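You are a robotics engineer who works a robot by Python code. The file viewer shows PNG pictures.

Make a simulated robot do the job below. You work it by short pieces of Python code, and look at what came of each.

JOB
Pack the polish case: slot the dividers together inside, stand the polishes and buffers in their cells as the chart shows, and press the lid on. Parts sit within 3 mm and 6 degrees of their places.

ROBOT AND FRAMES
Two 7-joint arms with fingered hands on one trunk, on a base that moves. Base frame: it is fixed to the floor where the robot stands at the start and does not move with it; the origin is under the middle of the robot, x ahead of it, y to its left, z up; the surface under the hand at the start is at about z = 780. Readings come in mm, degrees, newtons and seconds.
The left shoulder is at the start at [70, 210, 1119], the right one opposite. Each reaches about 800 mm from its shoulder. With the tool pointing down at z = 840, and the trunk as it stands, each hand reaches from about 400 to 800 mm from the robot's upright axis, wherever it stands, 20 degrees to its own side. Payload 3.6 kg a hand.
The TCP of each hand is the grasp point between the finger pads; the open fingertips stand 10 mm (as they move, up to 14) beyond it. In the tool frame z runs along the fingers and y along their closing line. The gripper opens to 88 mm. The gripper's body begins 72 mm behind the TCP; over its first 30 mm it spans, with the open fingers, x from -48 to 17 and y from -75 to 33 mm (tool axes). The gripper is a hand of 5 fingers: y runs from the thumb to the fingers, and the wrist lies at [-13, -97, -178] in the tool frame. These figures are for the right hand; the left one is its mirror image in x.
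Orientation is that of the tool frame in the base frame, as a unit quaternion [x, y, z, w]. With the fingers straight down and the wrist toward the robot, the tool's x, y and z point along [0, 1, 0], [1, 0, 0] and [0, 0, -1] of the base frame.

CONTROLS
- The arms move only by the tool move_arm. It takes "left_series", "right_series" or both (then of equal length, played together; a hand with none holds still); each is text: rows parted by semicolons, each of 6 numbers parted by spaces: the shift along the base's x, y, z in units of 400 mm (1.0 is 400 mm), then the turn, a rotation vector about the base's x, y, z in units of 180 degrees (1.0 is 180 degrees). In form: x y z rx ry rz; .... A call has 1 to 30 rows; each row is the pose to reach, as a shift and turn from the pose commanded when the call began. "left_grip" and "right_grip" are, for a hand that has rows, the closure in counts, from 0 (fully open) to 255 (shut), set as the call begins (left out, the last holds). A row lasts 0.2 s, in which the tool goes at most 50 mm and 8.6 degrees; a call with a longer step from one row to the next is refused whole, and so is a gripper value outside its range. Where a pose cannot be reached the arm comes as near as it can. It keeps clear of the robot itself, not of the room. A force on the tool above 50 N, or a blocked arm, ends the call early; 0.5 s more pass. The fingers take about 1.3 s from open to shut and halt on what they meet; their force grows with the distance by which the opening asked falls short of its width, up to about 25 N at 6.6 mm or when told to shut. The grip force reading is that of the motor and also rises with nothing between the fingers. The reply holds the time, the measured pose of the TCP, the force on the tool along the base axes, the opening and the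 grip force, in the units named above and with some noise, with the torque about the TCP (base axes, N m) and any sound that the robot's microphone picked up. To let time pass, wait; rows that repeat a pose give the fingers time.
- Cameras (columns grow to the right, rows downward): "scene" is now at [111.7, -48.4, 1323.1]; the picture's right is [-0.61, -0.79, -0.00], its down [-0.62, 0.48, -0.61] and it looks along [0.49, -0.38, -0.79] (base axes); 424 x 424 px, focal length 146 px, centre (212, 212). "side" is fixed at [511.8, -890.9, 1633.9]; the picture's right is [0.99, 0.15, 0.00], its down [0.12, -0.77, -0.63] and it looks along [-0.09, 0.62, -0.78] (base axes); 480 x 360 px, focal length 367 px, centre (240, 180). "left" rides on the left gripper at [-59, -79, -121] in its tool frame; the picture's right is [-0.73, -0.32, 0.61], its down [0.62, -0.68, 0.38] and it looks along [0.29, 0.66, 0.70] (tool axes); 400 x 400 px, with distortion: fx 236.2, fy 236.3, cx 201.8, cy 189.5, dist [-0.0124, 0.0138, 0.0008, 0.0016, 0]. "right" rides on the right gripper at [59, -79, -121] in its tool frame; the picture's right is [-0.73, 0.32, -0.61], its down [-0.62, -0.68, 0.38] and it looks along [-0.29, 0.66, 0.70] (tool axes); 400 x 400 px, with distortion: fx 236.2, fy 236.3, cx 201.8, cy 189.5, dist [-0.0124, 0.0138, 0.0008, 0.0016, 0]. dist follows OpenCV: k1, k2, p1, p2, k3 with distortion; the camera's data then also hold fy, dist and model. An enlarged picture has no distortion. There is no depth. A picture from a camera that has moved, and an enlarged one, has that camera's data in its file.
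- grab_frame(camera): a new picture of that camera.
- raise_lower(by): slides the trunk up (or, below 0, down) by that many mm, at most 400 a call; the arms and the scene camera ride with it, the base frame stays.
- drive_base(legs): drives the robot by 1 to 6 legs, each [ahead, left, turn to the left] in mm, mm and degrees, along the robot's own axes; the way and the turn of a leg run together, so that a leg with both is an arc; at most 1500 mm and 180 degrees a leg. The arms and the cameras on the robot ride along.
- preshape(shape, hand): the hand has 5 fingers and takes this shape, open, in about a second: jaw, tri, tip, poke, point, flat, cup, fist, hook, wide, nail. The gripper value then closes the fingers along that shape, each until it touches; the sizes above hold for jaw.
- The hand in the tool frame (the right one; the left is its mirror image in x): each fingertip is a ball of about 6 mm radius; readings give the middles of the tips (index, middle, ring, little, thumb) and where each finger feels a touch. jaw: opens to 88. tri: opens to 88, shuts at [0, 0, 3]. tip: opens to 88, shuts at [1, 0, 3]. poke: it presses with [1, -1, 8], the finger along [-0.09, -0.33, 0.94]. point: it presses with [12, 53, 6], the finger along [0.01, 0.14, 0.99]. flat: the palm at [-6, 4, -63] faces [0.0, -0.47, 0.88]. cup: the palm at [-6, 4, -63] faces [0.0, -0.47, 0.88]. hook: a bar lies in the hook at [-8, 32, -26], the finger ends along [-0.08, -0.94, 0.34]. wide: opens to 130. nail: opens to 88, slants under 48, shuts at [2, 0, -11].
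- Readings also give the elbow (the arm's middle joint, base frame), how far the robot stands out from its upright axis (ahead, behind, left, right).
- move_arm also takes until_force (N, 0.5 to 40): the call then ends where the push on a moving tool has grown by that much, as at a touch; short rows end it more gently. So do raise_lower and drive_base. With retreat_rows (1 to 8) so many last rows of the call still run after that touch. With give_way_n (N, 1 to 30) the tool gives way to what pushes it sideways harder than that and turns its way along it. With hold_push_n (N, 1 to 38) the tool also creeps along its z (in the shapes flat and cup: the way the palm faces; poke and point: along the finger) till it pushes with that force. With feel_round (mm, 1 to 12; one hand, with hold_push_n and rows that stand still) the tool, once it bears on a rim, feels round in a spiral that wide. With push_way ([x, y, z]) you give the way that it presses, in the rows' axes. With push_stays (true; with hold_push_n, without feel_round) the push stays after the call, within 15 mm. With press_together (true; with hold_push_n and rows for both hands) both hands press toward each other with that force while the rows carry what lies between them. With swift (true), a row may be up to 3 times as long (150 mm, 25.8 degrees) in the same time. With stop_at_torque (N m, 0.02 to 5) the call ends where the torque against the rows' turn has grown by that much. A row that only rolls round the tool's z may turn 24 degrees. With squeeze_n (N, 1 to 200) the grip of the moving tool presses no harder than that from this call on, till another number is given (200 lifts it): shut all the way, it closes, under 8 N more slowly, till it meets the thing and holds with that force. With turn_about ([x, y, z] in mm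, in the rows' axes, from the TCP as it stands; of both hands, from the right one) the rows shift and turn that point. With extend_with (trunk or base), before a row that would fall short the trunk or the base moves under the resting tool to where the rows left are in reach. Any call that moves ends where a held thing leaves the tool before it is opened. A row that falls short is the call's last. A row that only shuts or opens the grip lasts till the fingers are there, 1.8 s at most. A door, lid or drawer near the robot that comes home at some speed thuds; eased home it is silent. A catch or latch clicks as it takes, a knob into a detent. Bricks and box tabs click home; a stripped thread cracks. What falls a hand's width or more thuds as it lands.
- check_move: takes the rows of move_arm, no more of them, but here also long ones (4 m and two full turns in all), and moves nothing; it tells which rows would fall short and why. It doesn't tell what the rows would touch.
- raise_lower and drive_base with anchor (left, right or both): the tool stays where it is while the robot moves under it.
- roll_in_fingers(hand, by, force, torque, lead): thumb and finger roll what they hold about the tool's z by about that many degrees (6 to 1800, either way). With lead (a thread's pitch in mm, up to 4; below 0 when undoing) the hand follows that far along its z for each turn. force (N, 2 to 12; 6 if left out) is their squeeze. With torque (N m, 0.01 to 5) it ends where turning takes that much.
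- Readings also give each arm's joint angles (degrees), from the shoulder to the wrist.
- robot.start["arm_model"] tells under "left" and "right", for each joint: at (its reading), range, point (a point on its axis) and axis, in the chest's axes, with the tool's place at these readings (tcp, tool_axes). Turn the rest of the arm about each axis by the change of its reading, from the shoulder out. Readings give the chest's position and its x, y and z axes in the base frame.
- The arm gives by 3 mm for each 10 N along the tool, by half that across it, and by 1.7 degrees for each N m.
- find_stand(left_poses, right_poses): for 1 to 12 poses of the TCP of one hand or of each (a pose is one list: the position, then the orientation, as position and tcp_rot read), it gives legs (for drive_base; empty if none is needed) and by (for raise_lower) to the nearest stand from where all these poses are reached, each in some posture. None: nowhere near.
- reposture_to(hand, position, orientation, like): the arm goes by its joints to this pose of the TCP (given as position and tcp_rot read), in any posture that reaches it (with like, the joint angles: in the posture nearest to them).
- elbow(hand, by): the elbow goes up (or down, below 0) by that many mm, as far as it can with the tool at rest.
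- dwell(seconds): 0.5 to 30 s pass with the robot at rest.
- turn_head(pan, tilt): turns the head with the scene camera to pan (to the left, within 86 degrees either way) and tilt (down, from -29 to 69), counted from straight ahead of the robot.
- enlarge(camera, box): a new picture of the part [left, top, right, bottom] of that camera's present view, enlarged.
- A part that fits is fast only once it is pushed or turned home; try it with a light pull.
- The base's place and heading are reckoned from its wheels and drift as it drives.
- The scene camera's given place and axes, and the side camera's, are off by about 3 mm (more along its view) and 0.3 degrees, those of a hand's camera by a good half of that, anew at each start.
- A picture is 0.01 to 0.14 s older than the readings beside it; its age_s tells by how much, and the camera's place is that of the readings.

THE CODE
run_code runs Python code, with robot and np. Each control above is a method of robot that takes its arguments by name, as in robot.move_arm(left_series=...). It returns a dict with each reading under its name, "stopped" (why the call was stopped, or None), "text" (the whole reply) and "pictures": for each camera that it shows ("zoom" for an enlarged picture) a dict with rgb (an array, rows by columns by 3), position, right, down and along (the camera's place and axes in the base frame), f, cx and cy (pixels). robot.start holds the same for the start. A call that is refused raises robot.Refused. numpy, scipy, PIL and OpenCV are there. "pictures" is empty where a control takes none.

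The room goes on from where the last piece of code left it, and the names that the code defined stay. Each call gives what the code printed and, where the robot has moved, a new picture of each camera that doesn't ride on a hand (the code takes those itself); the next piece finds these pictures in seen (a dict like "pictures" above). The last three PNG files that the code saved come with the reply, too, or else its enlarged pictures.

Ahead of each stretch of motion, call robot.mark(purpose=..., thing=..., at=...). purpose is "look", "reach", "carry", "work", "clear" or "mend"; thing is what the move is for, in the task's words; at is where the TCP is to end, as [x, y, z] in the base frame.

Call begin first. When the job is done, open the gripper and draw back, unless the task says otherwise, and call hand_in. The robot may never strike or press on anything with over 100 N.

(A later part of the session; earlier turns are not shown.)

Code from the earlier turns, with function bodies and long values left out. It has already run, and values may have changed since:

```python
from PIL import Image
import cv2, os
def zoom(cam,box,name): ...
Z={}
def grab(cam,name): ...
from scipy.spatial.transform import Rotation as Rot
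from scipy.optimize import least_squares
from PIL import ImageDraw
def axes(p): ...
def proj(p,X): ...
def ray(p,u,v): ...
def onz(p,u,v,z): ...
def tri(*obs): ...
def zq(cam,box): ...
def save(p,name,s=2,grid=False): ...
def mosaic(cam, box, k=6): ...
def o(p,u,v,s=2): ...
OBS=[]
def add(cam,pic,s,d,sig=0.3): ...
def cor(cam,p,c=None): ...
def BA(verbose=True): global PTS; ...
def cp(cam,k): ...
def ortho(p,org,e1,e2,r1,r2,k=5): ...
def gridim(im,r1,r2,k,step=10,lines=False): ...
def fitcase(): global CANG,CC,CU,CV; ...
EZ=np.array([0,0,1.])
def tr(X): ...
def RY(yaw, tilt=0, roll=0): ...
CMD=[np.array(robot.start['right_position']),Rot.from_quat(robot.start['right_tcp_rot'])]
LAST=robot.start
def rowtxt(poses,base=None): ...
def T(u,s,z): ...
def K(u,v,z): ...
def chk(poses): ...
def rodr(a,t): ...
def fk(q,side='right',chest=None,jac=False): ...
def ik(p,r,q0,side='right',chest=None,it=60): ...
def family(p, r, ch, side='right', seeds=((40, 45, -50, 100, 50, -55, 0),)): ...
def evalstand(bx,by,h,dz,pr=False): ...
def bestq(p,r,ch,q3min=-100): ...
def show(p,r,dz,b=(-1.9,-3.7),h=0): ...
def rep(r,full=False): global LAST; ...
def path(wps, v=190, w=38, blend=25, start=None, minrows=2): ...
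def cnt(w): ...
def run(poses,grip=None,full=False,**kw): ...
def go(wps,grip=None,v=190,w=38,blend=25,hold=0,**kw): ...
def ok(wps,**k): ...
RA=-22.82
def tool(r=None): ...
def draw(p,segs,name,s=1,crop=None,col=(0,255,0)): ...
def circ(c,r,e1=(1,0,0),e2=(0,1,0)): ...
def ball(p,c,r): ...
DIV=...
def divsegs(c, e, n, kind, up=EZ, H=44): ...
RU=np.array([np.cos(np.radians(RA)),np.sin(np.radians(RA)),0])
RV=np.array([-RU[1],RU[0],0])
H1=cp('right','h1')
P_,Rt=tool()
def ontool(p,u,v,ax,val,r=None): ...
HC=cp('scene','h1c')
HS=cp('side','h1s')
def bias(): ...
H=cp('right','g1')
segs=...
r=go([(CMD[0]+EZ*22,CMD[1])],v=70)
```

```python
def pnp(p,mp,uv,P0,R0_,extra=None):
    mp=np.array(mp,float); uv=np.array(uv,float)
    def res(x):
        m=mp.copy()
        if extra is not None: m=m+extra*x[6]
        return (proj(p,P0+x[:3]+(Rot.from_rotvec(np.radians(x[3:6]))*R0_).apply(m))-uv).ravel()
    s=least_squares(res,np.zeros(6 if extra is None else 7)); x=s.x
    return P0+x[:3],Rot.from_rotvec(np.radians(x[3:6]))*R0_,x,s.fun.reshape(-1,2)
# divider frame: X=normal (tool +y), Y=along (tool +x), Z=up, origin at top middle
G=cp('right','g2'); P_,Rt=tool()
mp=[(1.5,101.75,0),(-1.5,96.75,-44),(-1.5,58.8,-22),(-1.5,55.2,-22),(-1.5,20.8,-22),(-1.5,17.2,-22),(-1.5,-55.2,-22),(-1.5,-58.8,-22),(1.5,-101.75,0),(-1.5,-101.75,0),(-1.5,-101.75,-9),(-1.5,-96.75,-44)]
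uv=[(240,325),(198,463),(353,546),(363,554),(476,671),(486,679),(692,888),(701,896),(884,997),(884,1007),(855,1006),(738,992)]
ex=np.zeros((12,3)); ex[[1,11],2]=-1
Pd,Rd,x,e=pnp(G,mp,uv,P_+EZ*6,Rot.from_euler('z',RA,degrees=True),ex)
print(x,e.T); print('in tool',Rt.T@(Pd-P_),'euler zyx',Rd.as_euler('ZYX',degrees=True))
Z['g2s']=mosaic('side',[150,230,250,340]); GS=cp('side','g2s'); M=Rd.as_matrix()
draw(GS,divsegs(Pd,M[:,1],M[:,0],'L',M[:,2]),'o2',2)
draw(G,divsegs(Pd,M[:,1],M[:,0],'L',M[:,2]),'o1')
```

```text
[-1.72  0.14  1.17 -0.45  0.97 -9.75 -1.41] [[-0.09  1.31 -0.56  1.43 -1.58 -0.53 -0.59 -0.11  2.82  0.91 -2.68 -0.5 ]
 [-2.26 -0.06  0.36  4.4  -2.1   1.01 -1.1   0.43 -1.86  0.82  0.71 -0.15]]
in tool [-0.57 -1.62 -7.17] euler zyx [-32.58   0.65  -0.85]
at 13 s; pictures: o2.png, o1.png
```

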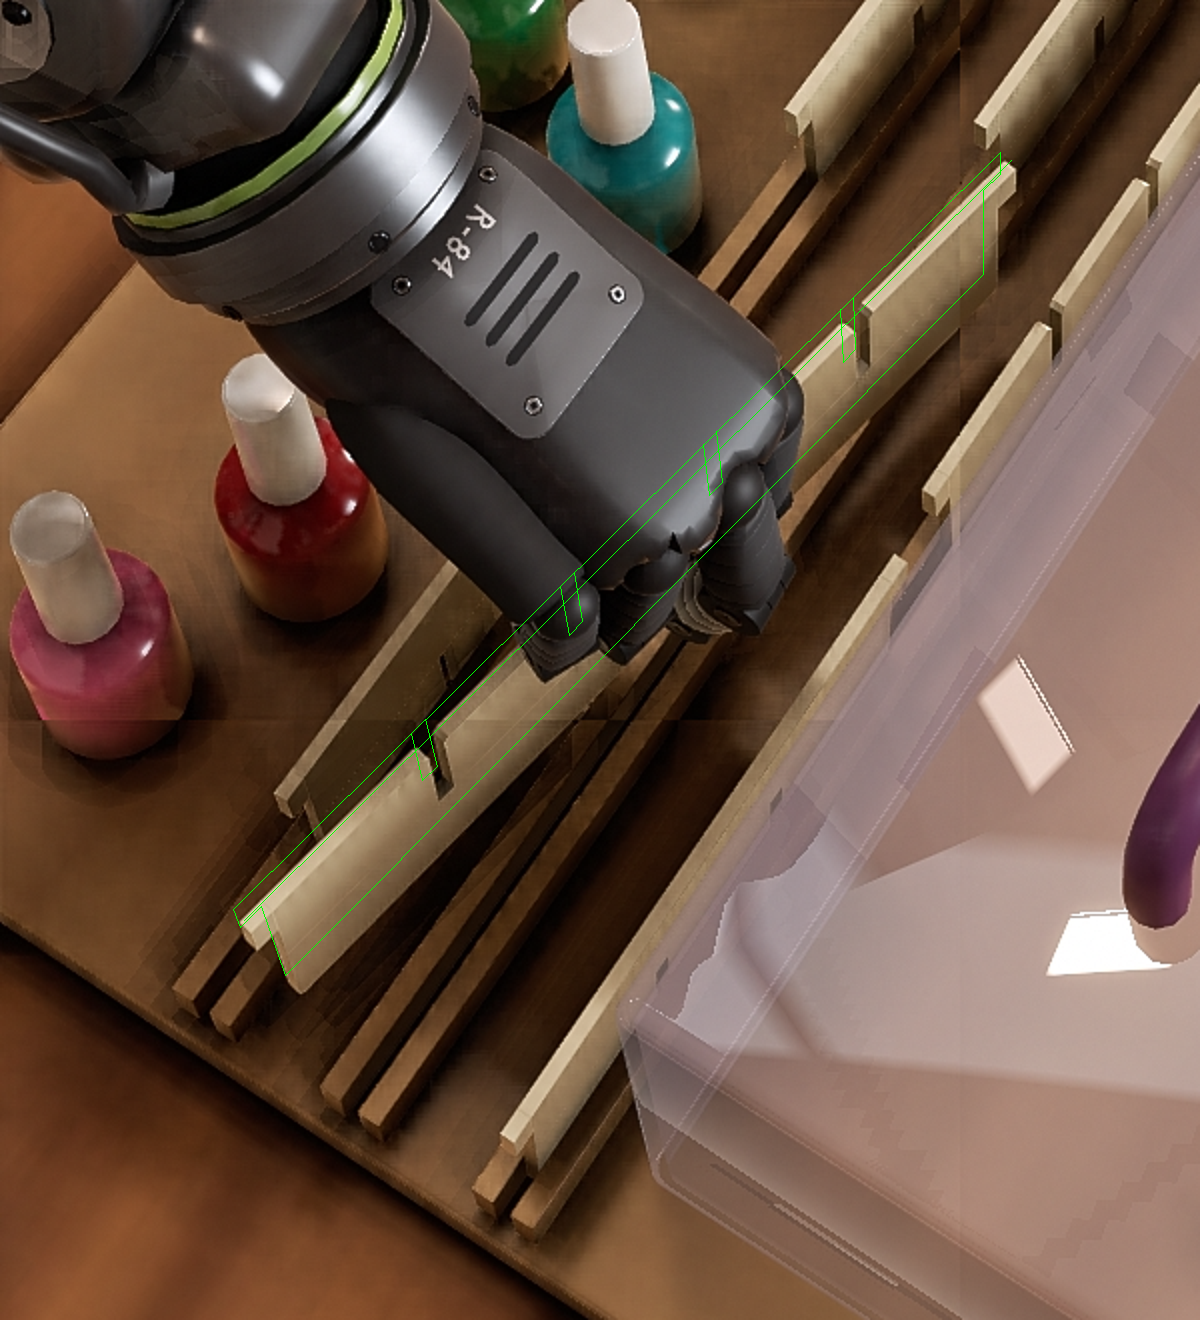

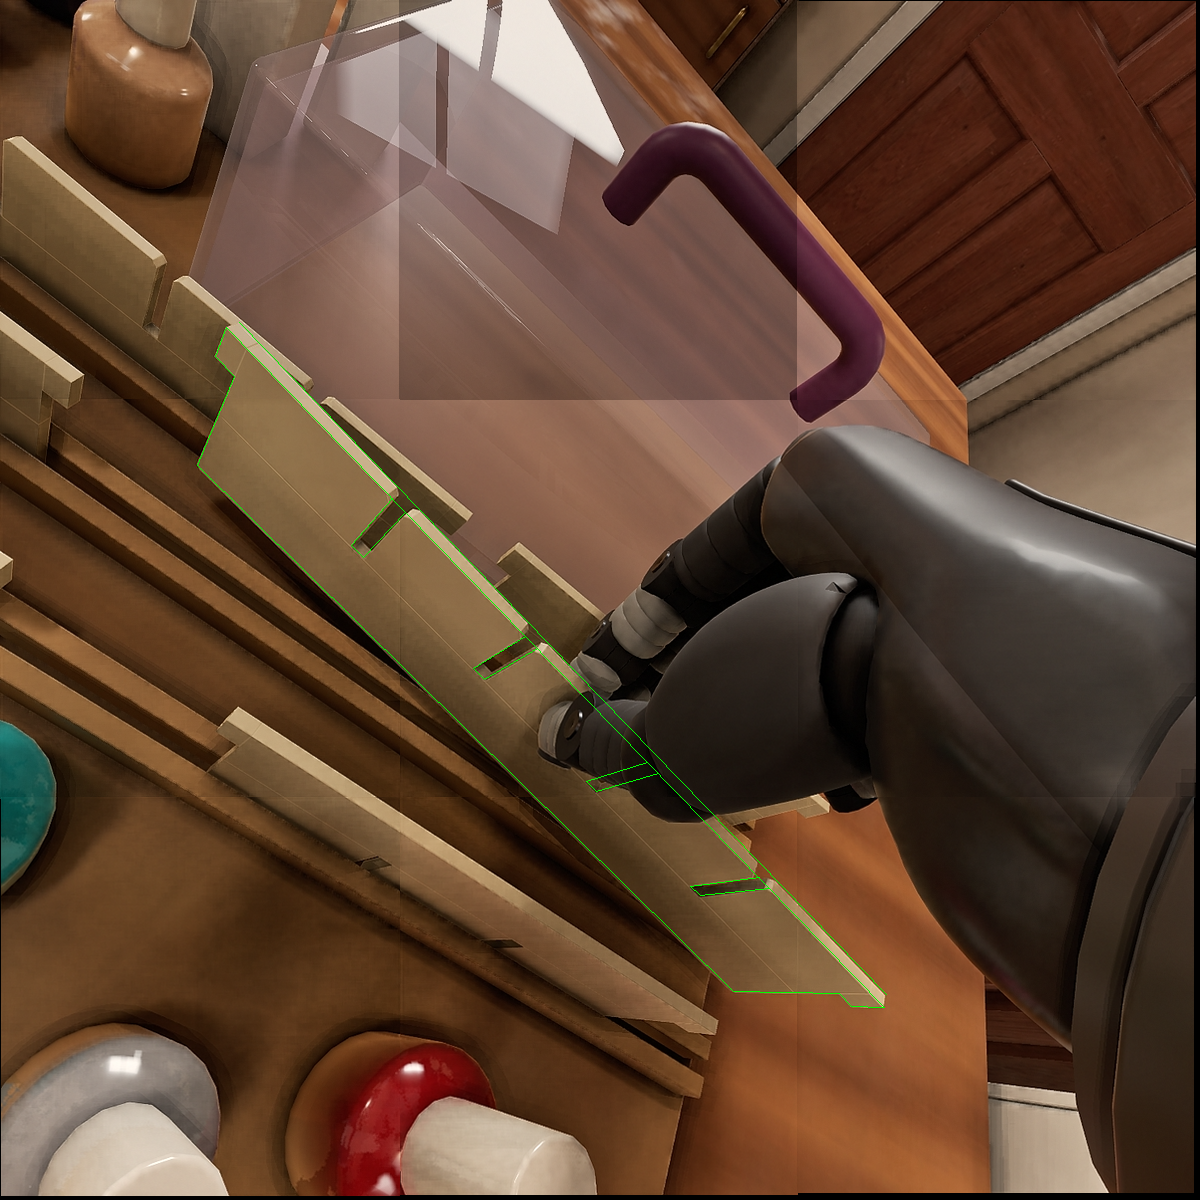

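```python
add('side',Z['trayS2'],1.5,dict(d_S2lf=(601,385),d_S2rf=(308,782),d_S2rn=(296,776),d_L1lf=(802,317),d_L1rf=(345,958),d_L1rn=(334,952),d_S4lf=(762,597),d_L2rf=(792,554)),0.5)
add('right',Z['trayR2'],1,dict(d_L1lf=(642,73),d_L1rf=(1061,720),d_L1rn=(1057,728),d_S2lf=(650,303),d_S2rf=(932,738),d_S2rn=(927,747)),0.3)
add('right',Z['h1d'],0.8,dict(d_S2lf=(284,241),d_S2rf=(967,661),d_S2rn=(962,681),d_L1rf=(1137,536),d_L1rn=(1135,550),d_S4lf=(698,2),t_red=(660,885)),0.25)
add('right',Z['h1b'],1,dict(d_L1lf=(214,1020),d_L2rf=(798,1141),t_nude=(268,52)),0.25)
add('right',Z['g1'],1,dict(d_S2lf=(398,401),d_S2rf=(1185,937),d_S2rn=(1183,961),d_S4lf=(846,152),d_L2rf=(771,102)),0.25)
add('right',Z['g2'],1,dict(d_S2lf=(238,707),d_S2rf=(717,1018),d_S2rn=(715,1034),d_S4lf=(519,542),d_L2rf=(472,514),x_hl=(240,325),x_hr=(884,997)),0.3)
add('side',Z['g2s'],2,dict(x_hl=(1016,171),x_hr=(251,934)),0.6)
BA(False); fitcase()
for n in PTS:
    if n[0] in 'dx' or n in('t_red','t_nude','f_nude','k_A'): print(n,tr(PTS[n]))
```

```text
rms 0.5776516193854234
out d_S4lf right [ 2.02 -3.8 ]
out d_S4lf right [-1.48  2.74]
out d_S4lf right [-1.94  2.79]
side [-1.15 -0.11  2.82 -0.03 -0.09 -0.02]
scene [ 2.19 -2.83 -1.01  0.05 -0.05 -0.03]
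right [-0.1  -1.23  0.06  0.01 -0.01 -0.01]
left [ 0.66  0.15  1.02 -0.02  0.02  0.  ]
case [ 435.99 -151.27    0.  ] -26.71121290214749 [37.77 37.7 ] 0.23819541930527066
d_L1lf [  0.73 140.   836.28]
d_L1rf [ -0.49 342.18 836.29]
d_L1rn [ -3.07 342.3  836.3 ]
d_L2rf [ 35.01 199.66 836.26]
d_S2lf [-34.37 185.33 836.28]
d_S2rf [-34.97 312.2  836.27]
d_S2rn [-37.92 312.36 836.28]
d_S4lf [ 36.15 213.47 836.36]
f_nude [-100.88 -150.8   799.32]
k_A [-156.53 -257.35  832.08]
t_nude [ 94.47  63.87 867.63]
t_red [-76.99 258.69 867.63]
x_hl [ 17.22 140.74 856.59]
x_hr [-17.85 340.58 859.3 ]
at 13 s; pictures: none, as the robot has not moved
```

```python
OBS[:]=[ob for ob in OBS if not(ob[0]=='d_S4lf' and ob[2] is Z['h1d'])]
G=cp('right','g2'); Pd,Rd,x,e=pnp(G,mp,uv,P_+EZ*6,Rot.from_euler('z',RA,degrees=True),ex)
HELD=(Rt.T@(Pd-P_),Rot.from_matrix(Rt).inv()*Rd)
def tcp_for(Pw,Rw):
    R=Rw*HELD[1].inv(); return Pw-R.apply(HELD[0]),R
def RZ(a): return Rot.from_euler('z',a,degrees=True)
tp,tR=tcp_for(K(19,0,831.5+43+8),RZ(CANG)); print(tp,tR.as_quat())
wp=[(np.r_[CMD[0][:2],925],CMD[1]),(np.r_[tp[:2],925],tR),(tp,tR)]
if ok(wp):
    r=go(wp,blend=35,hold=1); print(r['right_fingertips'])
    Z['a1']=mosaic('right',[0,0,400,400],k=3); save(Z['a1'],'o1',1)
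    Z['a1s']=mosaic('side',[210,110,300,205]); save(Z['a1s'],'o2',2)
```

```text
[ 454.07 -159.59  875.24] [0.8  0.59 0.01 0.  ]
17 every row is in reach
t 16.8 stop None pos [451.6, -157.2, 879.0] err [-2.47  2.39  3.76] [-0.15  0.03  0.12] F [-0.2, 0.2, 0.4] M [-0.02, -0.02, 0.05] w 0.0 g 20.2 q [ -2  13 -26  97 -18 -63  51]
    right_touch: [[8.6, 1.1, 1.7], [-8.1, 1.3, 3.7], -, -, [0.5, -1.8, 3.3]]
    right joints allow a turn about the tool's z of: [40.0, -230.0]
[[8.6, 4.4, 3.1], [-7.9, 4.5, 4.2], [-20.2, -3.0, -55.3], [-31.5, -4.7, -58.9], [-0.3, -5.1, 2.1]]
at 17 s; pictures: scene, side, o1.png, o2.png
```

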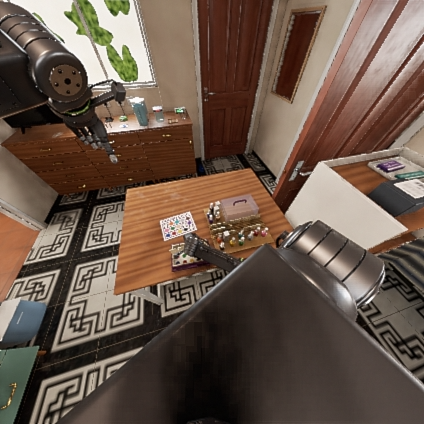

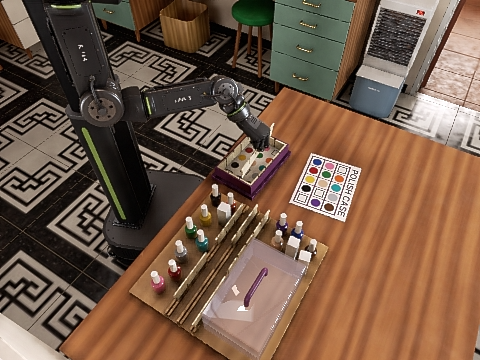

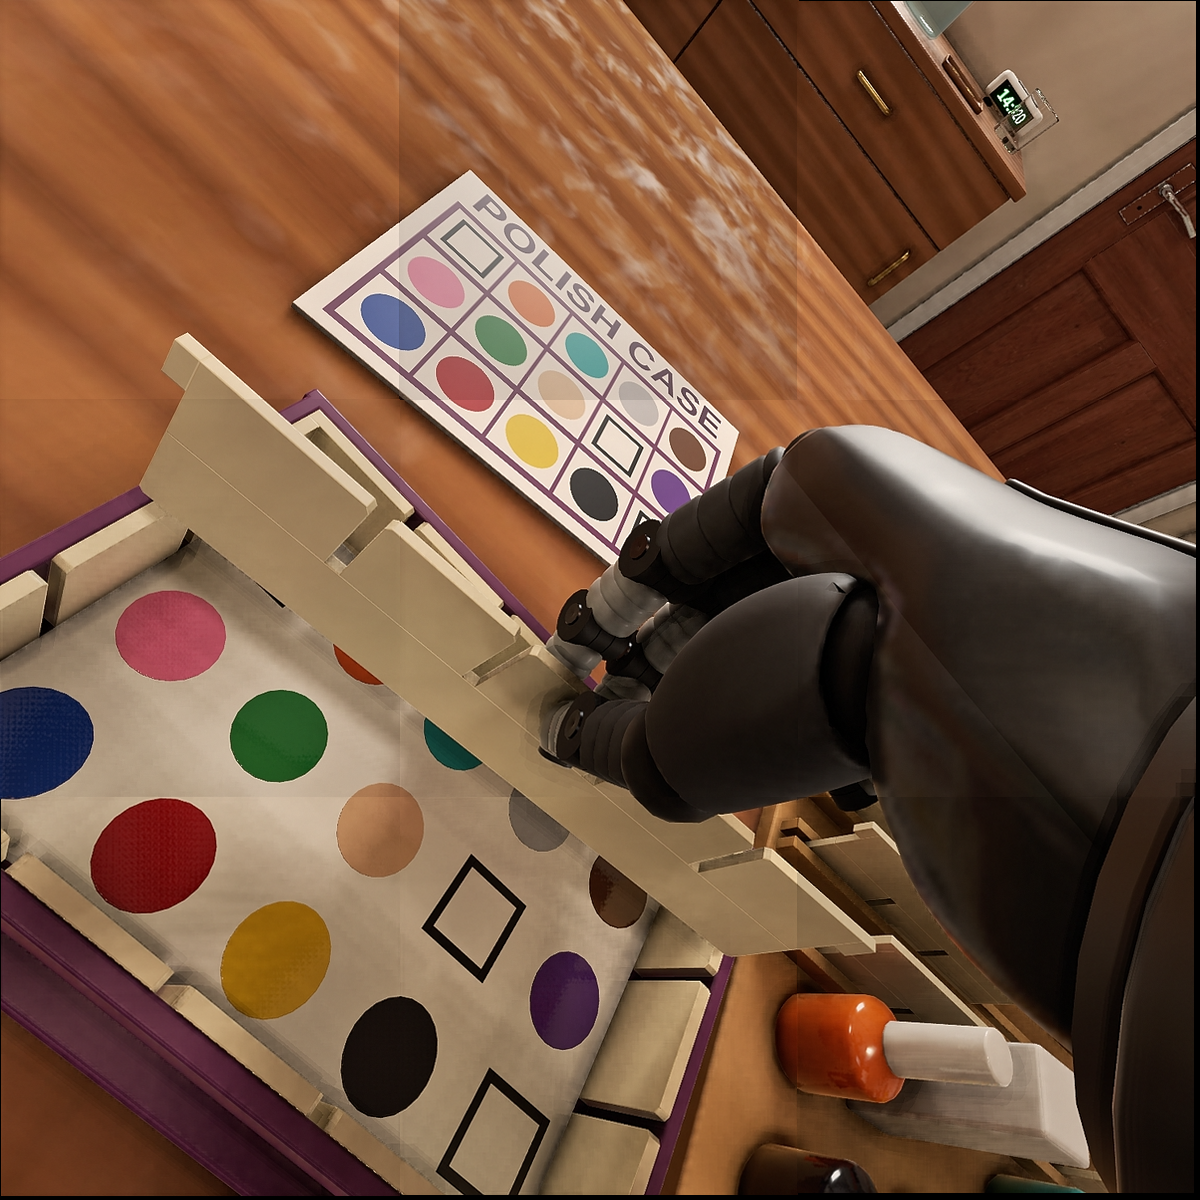

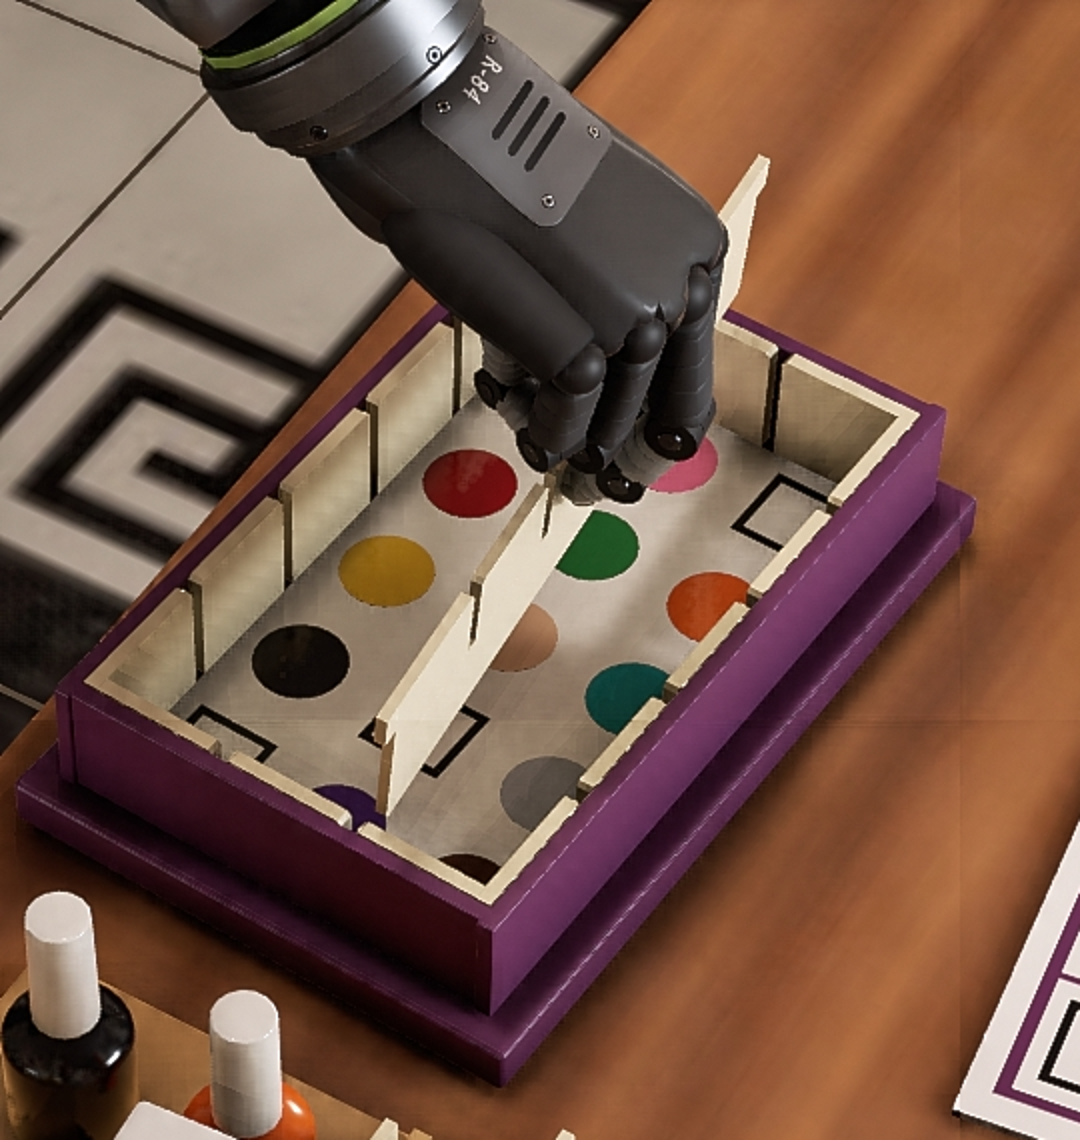

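```python
from scipy.ndimage import map_coordinates, gaussian_filter
def prep(p,sig=1.0):
    if '_lab' not in p:
        lab=cv2.cvtColor(p['rgb'].astype(np.float32)/255,cv2.COLOR_RGB2LAB); p['_lab']=cv2.GaussianBlur(lab,(0,0),sig)
    return p['_lab']
def findedges(p,X,Tn,search,thr=2.0,mask=None,darkmin=None):
    lab=prep(p); uv=proj(p,X); t=proj(p,X+Tn*0.1)-uv; t/=np.linalg.norm(t,axis=1,keepdims=True)+1e-9; n=np.stack([-t[:,1],t[:,0]],1)
    ks=np.arange(-search-1,search+1.01,0.5); Sx=uv[:,None,:]+ks[None,:,None]*n[:,None,:]-0.5
    V=np.stack([map_coordinates(lab[...,c],[Sx[...,1],Sx[...,0]],order=1,mode='nearest') for c in range(3)],-1)
    g=np.linalg.norm(V[:,2:]-V[:,:-2],axis=-1); kk=ks[1:-1]
    gw=g*np.exp(-0.5*(kk/(search*0.9))**2); i=np.clip(gw.argmax(1),1,g.shape[1]-2); a=np.arange(len(i))
    y0,y1,y2=g[a,i-1],g[a,i],g[a,i+1]; off=kk[i]+0.5*np.clip(0.5*(y0-y2)/np.minimum(y0-2*y1+y2,-1e-6),-1,1)
    Hh,W=lab.shape[:2]; good=(y1>thr)&(uv[:,0]>search+3)&(uv[:,1]>search+3)&(uv[:,0]<W-search-8)&(uv[:,1]<Hh-search-8)&(np.abs(off)<search-0.3)
    if mask is not None:
        good&=~mask[np.clip(uv[:,1].astype(int),0,Hh-1),np.clip(uv[:,0].astype(int),0,W-1)]
    return uv+n*off[:,None],n,good
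def seg(a,b,step=1.5,trim=0.7):
    a=np.array(a,float);b=np.array(b,float); L=np.linalg.norm(b-a); d=(b-a)/L; s=np.linspace(trim,L-trim,max(2,int(L/step)+1))
    return a+s[:,None]*d,np.tile(d,(len(s),1))
def cat(l): return np.vstack([a for a,b in l]),np.vstack([b for a,b in l])
def ring(c,r,n=40):
    t=np.linspace(0,2*np.pi,n,endpoint=False); return np.array(c)+r*np.c_[np.cos(t),np.sin(t),0*t],np.c_[-np.sin(t),np.cos(t),0*t]
def efit(views,P0,R0_,ex0=(),searches=(10,5,3,2.5),prior=None,free=None):
    # views: list of (pic, modelfn(extras)->(X,T), mask, weight)
    x=np.r_[np.zeros(6),ex0]; free=np.arange(len(x)) if free is None else np.array(free)
    def pose(x): return P0+x[:3],Rot.from_rotvec(np.radians(x[3:6]))*R0_
    for sr in searches:
        P,R=pose(x); data=[]
        for p,fn,mask,w in views:
            X,Tn=fn(x[6:]); q,n,g=findedges(p,P+R.apply(X),R.apply(Tn),sr,mask=mask); data.append((q,n,g))
        def res(y):
            xx=x.copy(); xx[free]=y; P,R=pose(xx); r=[]
            for (p,fn,mask,w),(q,n,g) in zip(views,data):
                X,_=fn(xx[6:]); r.append(w*((proj(p,P+R.apply(X[g]))-q[g])*n[g]).sum(1))
            if prior is not None: r.append(xx[:6]/np.array(prior))
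            return np.concatenate(r)
        s=least_squares(res,x[free],loss='cauchy',f_scale=max(0.6,sr/5)); x[free]=s.x
    P,R=pose(x); return P,R,x,(len(s.fun),round(float(np.median(np.abs(s.fun))),2),round(float((np.abs(s.fun)<1).mean()),2))
def showfit(p,items,name,s=1,crop=None):
    im=Image.fromarray(p['rgb']); off=np.zeros(2)
    if crop: im=im.crop(crop); off=np.array(crop[:2])
    if s!=1: im=im.resize((int(im.width*s),int(im.height*s)),Image.BICUBIC)
    d=ImageDraw.Draw(im)
    for X in items:
        for u,v in (proj(p,X)-off)*s-0.5: d.ellipse([u-1,v-1,u+1,v+1],fill=(0,255,0))
    if name: im.save(name+'.png')
    return np.array(im)
CELL=dict(blue=(-1,2),red=(-1,1),yellow=(-1,0),black=(-1,-1),pink=(0,2),green=(0,1),nude=(0,0),purple=(0,-2),orange=(1,1),teal=(1,0),grey=(1,-1),brown=(1,-2))
def dotcentre(p,X,r=12):
    P,R,x,st=efit([(p,lambda e:ring((0,0,0),e[0]),None,1)],np.array(X),Rot.identity(),[r],searches=(14,7,3,2.5),free=[0,1,6]); return P,x[6],st
A1=cp('right','a1')
for n in ['blue','red','yellow','black','pink','green','nude','purple']:
    P,r_,st=dotcentre(A1,PTS['f_'+n]); print(n,P-PTS['f_'+n],round(r_,2),st); u,v=proj(A1,P)[0]; OBS.append(('f_'+n,'right',Z['a1'],u,v,0.15))
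for n in ['blue','red','yellow','black','pink','green','nude','orange','teal','grey']:
    P,r_,st=dotcentre(A1,PTS['c_'+n],13); print(n,P-PTS['c_'+n],round(r_,2),st); u,v=proj(A1,P)[0]; OBS.append(('c_'+n,'right',Z['a1'],u,v,0.25))
add('right',Z['a1'],1,dict(t_orange=(996,1057)),0.4)
BA(False); fitcase()
for n in ('t_red','t_nude','f_nude','k_A','d_L1lf','d_L1rf','c_nude'): print(n,PTS[n])
```

```text
blue [0.32 1.59 0.  ] 12.3 (23, 0.09, 1.0)
red [0.21 1.86 0.  ] 12.28 (40, 0.13, 1.0)
yellow [0.17 2.19 0.  ] 12.29 (40, 0.11, 1.0)
black [0.52 1.9  0.  ] 12.27 (40, 0.1, 1.0)
pink [-0.15  1.87  0.  ] 12.3 (40, 0.1, 1.0)
green [0.06 2.07 0.  ] 12.27 (40, 0.09, 1.0)
nude [0.06 2.08 0.  ] 12.32 (40, 0.11, 1.0)
purple [0.13 2.53 0.  ] 12.28 (40, 0.06, 1.0)
blue [-1.06  1.9   0.  ] 13.84 (40, 0.07, 1.0)
red [-1.24  2.19  0.  ] 13.81 (40, 0.05, 1.0)
yellow [0.25 0.27 0.  ] 16.03 (25, 0.49, 0.72)
black [-1.07  2.66  0.  ] 13.84 (40, 0.06, 1.0)
pink [-1.43 -1.23  0.  ] 16.72 (27, 0.67, 0.7)
green [-1.56  2.33  0.  ] 13.81 (40, 0.04, 1.0)
nude [-2.68 -1.86  0.  ] 17.91 (28, 0.57, 0.71)
orange [-0.95  0.07  0.  ] 16.04 (28, 0.62, 0.64)
teal [-2.16 -0.55  0.  ] 16.84 (31, 0.59, 0.68)
grey [-2.14  2.15  0.  ] 18.67 (28, 0.78, 0.57)
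rms 0.9364336750864749
out c_nude right [1.73 4.1 ]
out c_nude left [ 3.55 -0.25]
out c_pink scene [ 2.12 -1.35]
out d_S4lf side [3.43 1.21]
out c_blue right [2.61 1.03]
out c_red right [2.82 0.93]
out c_yellow right [-2.44  1.64]
out c_black right [2.36 0.89]
out c_pink right [-3.41 -2.42]
out c_green right [3.27 1.15]
out c_nude right [-4.29 -3.99]
out c_teal right [-2.21 -1.82]
side [-0.74  0.99  1.43 -0.   -0.07 -0.01]
scene [ 1.03 -2.51 -1.98  0.03 -0.   -0.03]
right [-0.02 -1.3   0.52  0.04 -0.04 -0.07]
left [0.29 0.07 1.47 0.02 0.02 0.07]
case [ 436.89 -150.4     0.  ] -26.653574240626217 [37.96 37.91] 0.280500739696123
t_red [ 300.44 -538.87  866.42]
t_nude [ 534.44 -424.79  866.4 ]
f_nude [ 436.92 -150.32  797.5 ]
k_A [426.6  -30.25 830.54]
d_L1lf [ 418.09 -459.03  835.32]
d_L1rf [ 338.94 -645.55  835.34]
c_nude [ 650.36 -190.49  785.15]
at 17 s; pictures: none, as the robot has not moved
```

```python
OBS[:]=[ob for ob in OBS if not(ob[2] is Z['a1'] and ob[0] in('c_yellow','c_pink','c_nude','c_orange','c_teal','c_grey'))]
BA(False); fitcase()
for n in ('t_red','t_nude','f_nude','k_A','d_L1lf','d_L1rf','c_nude'): print(n,PTS[n])
print(Z['a1']['position'],LAST['pictures'].keys(),LAST['pictures']['right']['position'] if 'right' in LAST['pictures'] else None)
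for i in range(3):
    r=robot.grab_frame(camera='right'); p=r['pictures']['right']; print(p['position'],p['along'],p['age_s'])
print(r.keys(), r['text'])
```

```text
rms 0.48101419932858414
out d_S4lf side [3.47 1.3 ]
side [-1.02  0.    0.88 -0.06 -0.04 -0.04]
scene [ 1.44 -2.5  -2.03  0.01 -0.06 -0.04]
right [-0.36 -1.36  0.62  0.03 -0.   -0.03]
left [ 0.06  0.21  1.94 -0.02 -0.04  0.01]
case [ 437.   -150.23    0.  ] -26.692843842818874 [37.83 37.88] 0.2285545276722587
t_red [ 300.52 -538.72  866.13]
t_nude [ 534.72 -424.56  866.12]
f_nude [ 437.03 -150.23  797.31]
k_A [426.73 -29.94 830.21]
d_L1lf [ 418.3  -458.84  834.98]
d_L1rf [ 339.05 -645.52  834.99]
c_nude [ 652.   -188.44  784.37]
[391.7 -78.9 998.4] dict_keys([]) None
[391.7 -78.9 998.4] [ 0.56 -0.47 -0.69] 0.107
[391.7 -78.9 998.4] [ 0.56 -0.47 -0.69] 0.107
[391.7 -78.9 998.4] [ 0.56 -0.47 -0.69] 0.107
dict_keys(['stopped', 'text', 'taken', 'pictures']) taken
at 17 s; pictures: none, as the robot has not moved
```

```python
print(LAST['chest position'],LAST['chest axes'],LAST['robot x, y, heading'])
PIT=37.9; DD=dict(b=96.75,L=101.75,H=42.6,e=9,sl=21.8)
def casemodel(dots,walls=''):
    def fn(e):
        l=[ring((CELL[n][0]*PIT,CELL[n][1]*PIT,0),12.3,30) for n in dots]
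        return cat(l)
    return fn
def divmodel(kind,face=-1,lo=(-999,999),skip=None,ends=(1,1)):
    def fn(e):
        H=DD['H']; b=DD['b']-(0 if kind=='L' else PIT); L=b+5; sl=DD['sl']
        if len(e): H,b,sl=e[0],e[1],e[2]; L=b+5
        n=1.5*face; l=[]; S_=np.array([-1.5,-.5,.5,1.5] if kind=='L' else [-.5,.5])*PIT
        cuts=np.r_[-100,np.repeat(S_,2)+np.tile([-3.5,3.5],len(S_)),100]
        B0=DD['b']-(0 if kind=='L' else PIT)
        def hseg(nn,z,lim,cut):
            c=np.clip(cuts,-lim,lim) if cut else np.array([-lim,lim])
            return [seg((nn,c[i],z),(nn,c[i+1],z),2) for i in range(0,len(c),2)]
        l+=hseg(-n,0,B0+3,kind=='L')+hseg(n,0,B0+3,kind=='L')
        bl=hseg(n,-DD['H'],B0-2,kind!='L'); l+=[(x+[0,0,DD['H']-H],t) for x,t in bl]
        for sg,en in zip((1,-1),ends):
            if en:
                x,t=seg((n,0,-12),(n,0,-40),1.0); l.append((x+[0,sg*b,0],t))
        for a in S_:
            for da in(-1.8,1.8):
                l.append(seg((n,a+da,-4),(n,a+da,-19),1.5) if kind=='L' else seg((n,a+da,-24),(n,a+da,-39),1.5))
        X,Tn=cat(l)
        keep=(X[:,1]>lo[0])&(X[:,1]<lo[1]) if not len(e) else np.ones(len(X),bool)
        return X[keep],Tn[keep]
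    return fn
def handmask(p):
    m=np.zeros(p['rgb'].shape[:2],np.uint8)
    poly=np.array([(530,735),(540,640),(555,595),(620,530),(770,440),(850,415),(1010,470),(1200,530),(1200,1200),(1085,1200),(1060,1060),(900,900),(860,822),(810,815),(690,835),(630,805),(535,770)])
    cv2.fillPoly(m,[poly.astype(np.int32)],1); return m>0
A1=cp('right','a1'); P_,Rt=tool(); HM=handmask(A1)
FZ=PTS['f_nude'][2]
Pc,Rc,x,st=efit([(A1,casemodel(['blue','red','yellow','black','pink','green','nude','purple']),HM,1)],CC+EZ*FZ,RZ(CANG),free=[0,1,2,5]); print('case',Pc,x,st)
mp=[(1.5,101.75,0),(-1.5,96.75,-42.6),(-1.5,58.8,-22),(-1.5,17.2,-22),(-1.5,-55.2,-22),(1.5,-101.75,0),(-1.5,-96.75,-42.6)]
uv=[(189,332),(139,487),(327,566),(476,685),(690,867),(875,942),(727,956)]
Pd,Rd,x,e=pnp(A1,mp,uv,P_+EZ*6,RZ(CANG)); print(x,e.T)
Pd,Rd,x,st=efit([(A1,divmodel('L'),HM,1)],Pd,Rd,searches=(5,3,2.5)); print(x,st)
def rel(Pd,Rd,Pc,Rc): return Rc.inv().apply(Pd-Pc),(Rc.inv()*Rd).as_euler('ZYX',degrees=True)
print('rel',rel(Pd,Rd,Pc,Rc),'tool',Rt.T@(Pd-P_))
showfit(A1,[Pd+Rd.apply(divmodel('L')(())[0])],'o1')
AS=cp('side','a1s')
Pc2,Rc2,x,st=efit([(AS,casemodel(['red','yellow','black','green','orange','teal','grey']),None,1)],CC+EZ*FZ,RZ(CANG),free=[0,1,5],searches=(6,3,2)); print('case side',Pc2,x,st)
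Pq,Rq=rel(Pd,Rd,Pc,Rc)
showfit(AS,[Pc2+Rc2.apply(Rc.inv().apply(Pd-Pc+Rd.apply(divmodel('L',1)(())[0])))],'o2',3,(120,50,460,450))
```

```text
[4.1, -0.0, 1388.0] [[1.0, 0.0, -0.0025], [0.0, 1.0, 0.0004], [0.0025, -0.0004, 1.0]] [-1.9, -3.7, 0.1]
case [ 436.92 -149.82  797.3 ] [-0.08  0.4  -0.01  0.    0.   -0.  ] (227, 0.35, 0.99)
[ 1.24 -0.66 -1.65  4.09  3.25  7.54] [[ 0.79 -0.26 -0.93 -0.2  -1.49 -0.92  3.32]
 [ 1.09 -2.33 -1.64  4.04 -0.83 -0.87  0.4 ]]
[ 0.9   0.57 -0.72 -0.29  1.62 -0.34] (322, 0.27, 0.93)
rel (array([18.38,  0.89, 85.33]), array([7.22, 6.01, 1.69])) tool [ 0.56  2.13 -3.6 ]
case side [ 437.07 -150.41  797.31] [ 0.08 -0.18  0.    0.    0.   -0.01] (190, 0.09, 0.92)
at 17 s; pictures: o1.png, o2.png
```

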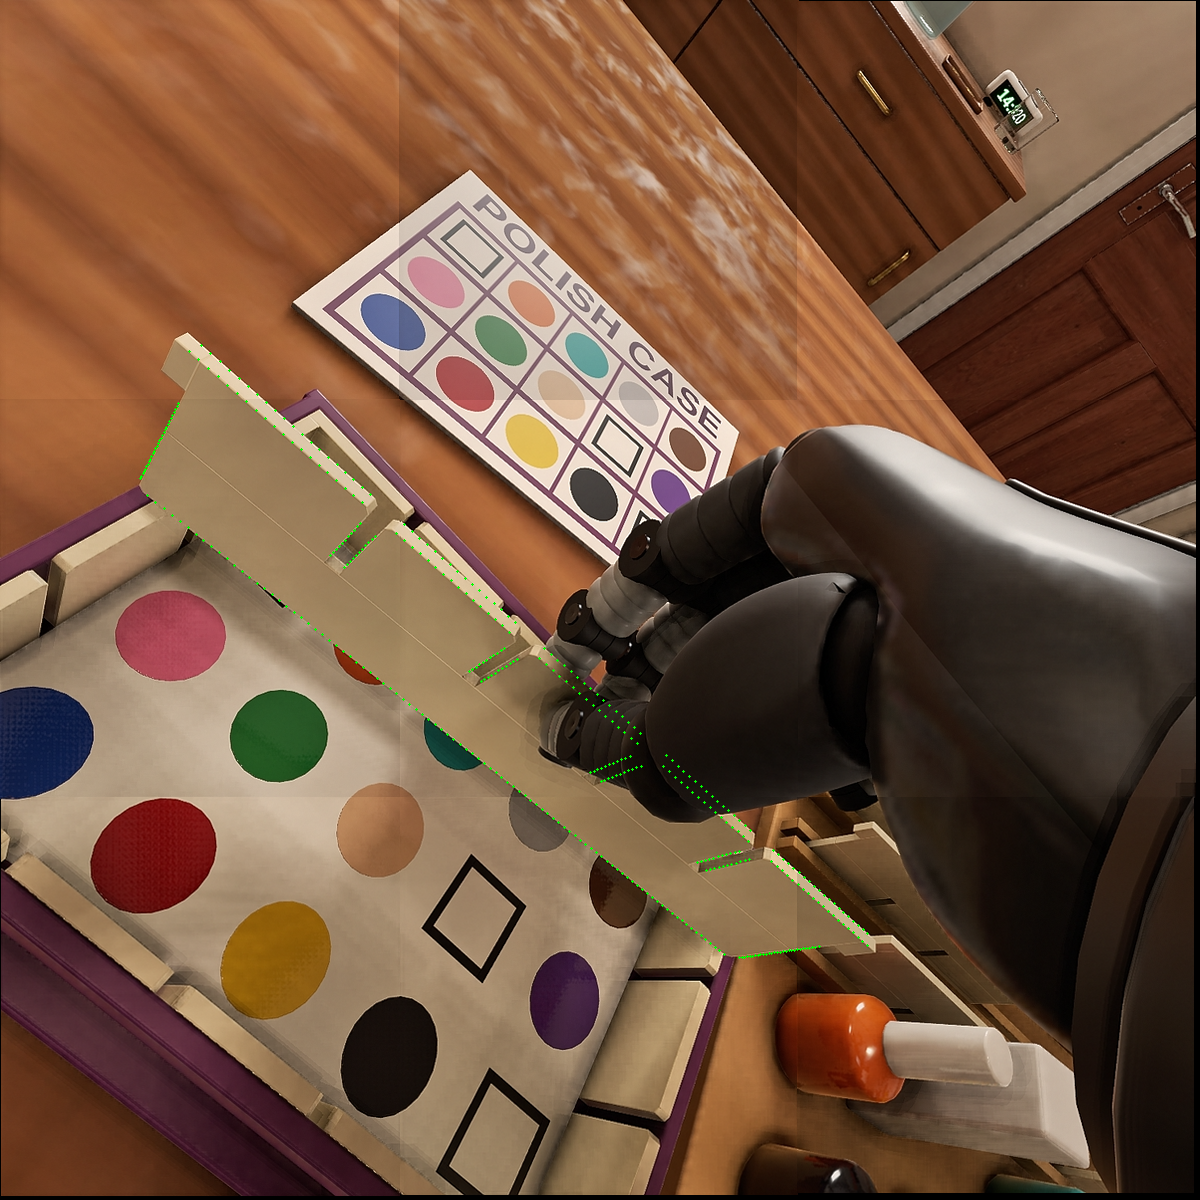

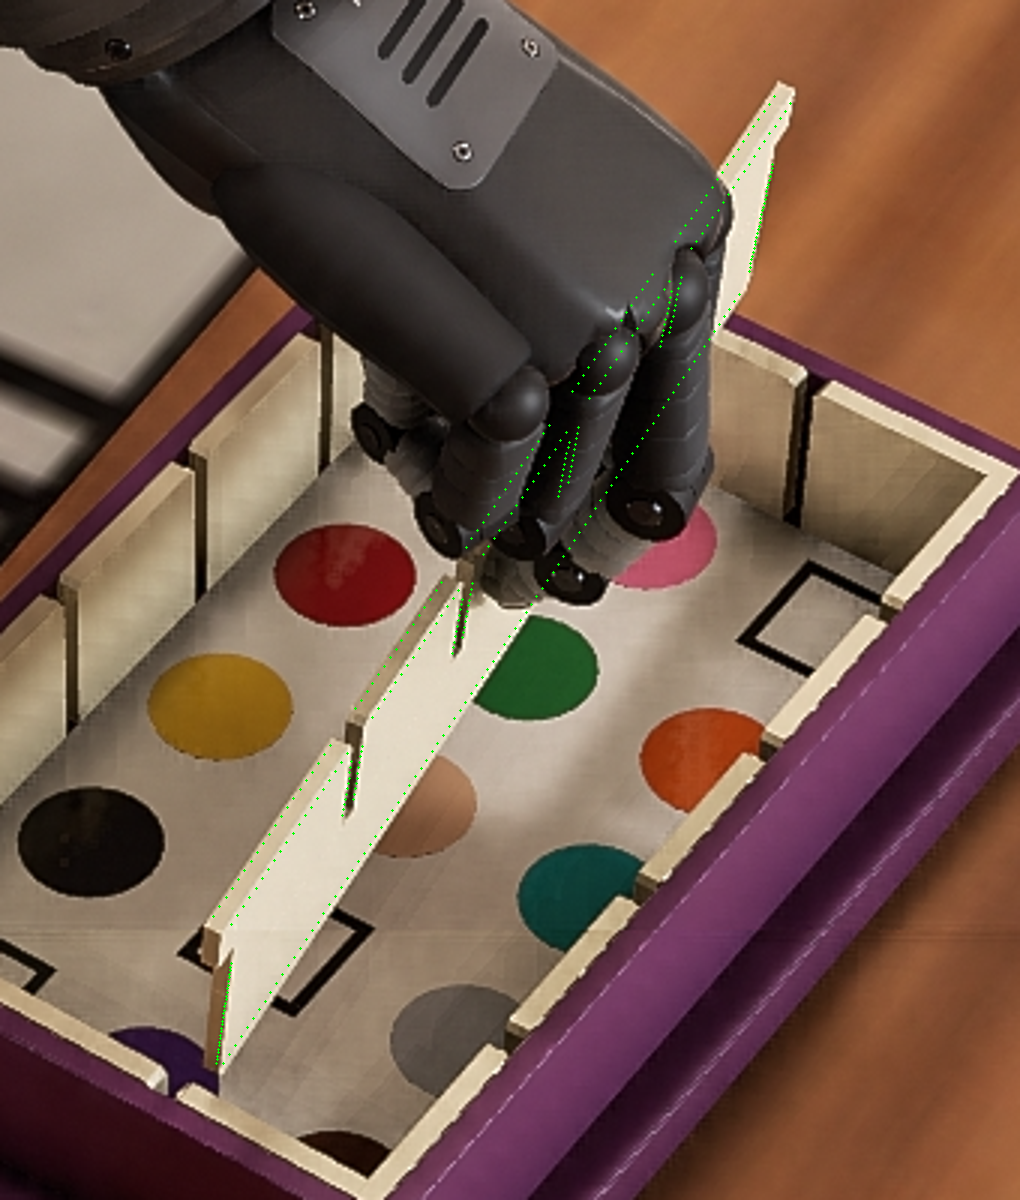

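```python
def recam(p,Pc_,Rc_):
    # camera expressed in case frame
    q=dict(p); q['position']=Rc_.inv().apply(p['position']-Pc_); q['right'],q['down'],q['along']=Rc_.inv().apply(axes(p)); return q
def darkmask(p,thr=38,dil=5):
    lab=prep(p); m=((lab[...,0]<thr)&(np.hypot(lab[...,1],lab[...,2])<9)).astype(np.uint8)
    m=cv2.morphologyEx(m,cv2.MORPH_OPEN,np.ones((7,7),np.uint8)); return cv2.dilate(m,np.ones((2*dil+1,2*dil+1),np.uint8))>0
V1=recam(A1,Pc,Rc); V2=recam(AS,Pc2,Rc2)
Pr,Rr=Rc.inv().apply(Pd-Pc),Rc.inv()*Rd
Pr2,Rr2,x,st=efit([(V1,divmodel('L'),HM,1),(V2,divmodel('L',1),darkmask(AS),1)],Pr,Rr,[42.6,96.75,21.8],searches=(3,2.5,2),free=range(8)); print(Pr2,Rr2.as_euler('ZYX',degrees=True),x,st)
Pd,Rd=Pc+Rc.apply(Pr2),Rc*Rr2
HELD=(Rt.T@(Pd-P_),Rot.from_matrix(Rt).inv()*Rd); print(HELD[0])
def corr_move(Pnow,Rnow,Pgoal,Rgoal):
    # rigid change applied to the measured tool, returned as new command
    P,Rm=tool(); dR=Rgoal*Rnow.inv(); Pn=Pgoal+dR.apply(P-Pnow)
    return CMD[0]+(Pn-P),dR*CMD[1]
tp,tR=corr_move(Pd,Rd,Pc+Rc.apply([19,0,33+43+8]),Rc); tp=tp+bias()*0.6
print(tp,CMD[0])
r=go([(tp,tR)],v=60,w=12,hold=2,squeeze_n=8); print(r['right_fingertips'],r['chest position'])
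def measure(kind,dots,sdots,Pg,Rg,name='m',side=True,sr=(14,7,4,2.5),show=True):
    global MA,MS
    Z[name]=mosaic('right',[0,0,400,400],k=3); A=cp('right',name); MA=A
    Pc,Rc,x,st=efit([(A,casemodel(dots),HM,1)],CC+EZ*FZ,RZ(CANG),free=[0,1,2,5],searches=(14,7,3,2.5)); print('case',Pc,x[5],st)
    Pd,Rd,x,st=efit([(A,divmodel(kind),HM,1)],Pg,Rg,searches=sr); print('div',x,st)
    Pr,Rr=Rc.inv().apply(Pd-Pc),Rc.inv()*Rd; print('rel hand',Pr,Rr.as_euler('ZYX',degrees=True))
    if show: showfit(A,[Pd+Rd.apply(divmodel(kind)(())[0])],'o1')
    return Pc,Rc,Pd,Rd
P_,Rt=tool()
Pc,Rc,Pd,Rd=measure('L',['blue','red','yellow','black','pink','green','nude','purple'],None,P_+Rt@HELD[0],Rot.from_matrix(Rt)*HELD[1]); print('tool',Rt.T@(Pd-P_))
```

```text
[17.88  0.86 86.04] [7.24 4.63 1.77] [-0.5  -0.03  0.71  0.25 -1.36  0.01 44.02 96.61 21.8 ] (564, 0.11, 1.0)
[ 0.62  1.64 -4.31]
[ 453.46 -159.49  875.37] [ 454.07 -159.59  875.24]
t 19.5 stop None pos [452.1, -157.1, 874.9] err [-1.36  2.39 -0.47] [-0.03  0.11  0.31] F [-0.1, 0.9, 0.0] M [0.02, 0.03, 0.03] w 0.0 g 8.1 q [ -1  12 -29  94 -28 -65  62]
    right_mean force: [0.1, 0.02, -0.48]
    right_touch: [[7.0, 1.1, 2.3], [-7.5, -0.5, 4.0], -, -, [0.4, -2.3, 3.5]]
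    right joints allow a turn about the tool's z of: [40.0, -250.0]
[[7.1, 4.9, 3.5], [-6.7, 3.9, 4.1], [-20.2, -3.0, -55.3], [-31.5, -4.7, -58.9], [0.6, -6.4, 3.3]] [4.1, -0.1, 1388.3]
case [ 436.09 -150.39  796.83] -0.06748323680113627 (221, 0.41, 0.98)
div [-0.03 -1.48 -2.45 -0.44  0.68 -3.68] (264, 0.38, 0.93)
rel hand [19.15  0.68 80.04] [-3.41  0.49 -0.63]
tool [-0.68  1.98 -1.78]
at 19 s; pictures: scene, side, o1.png
```

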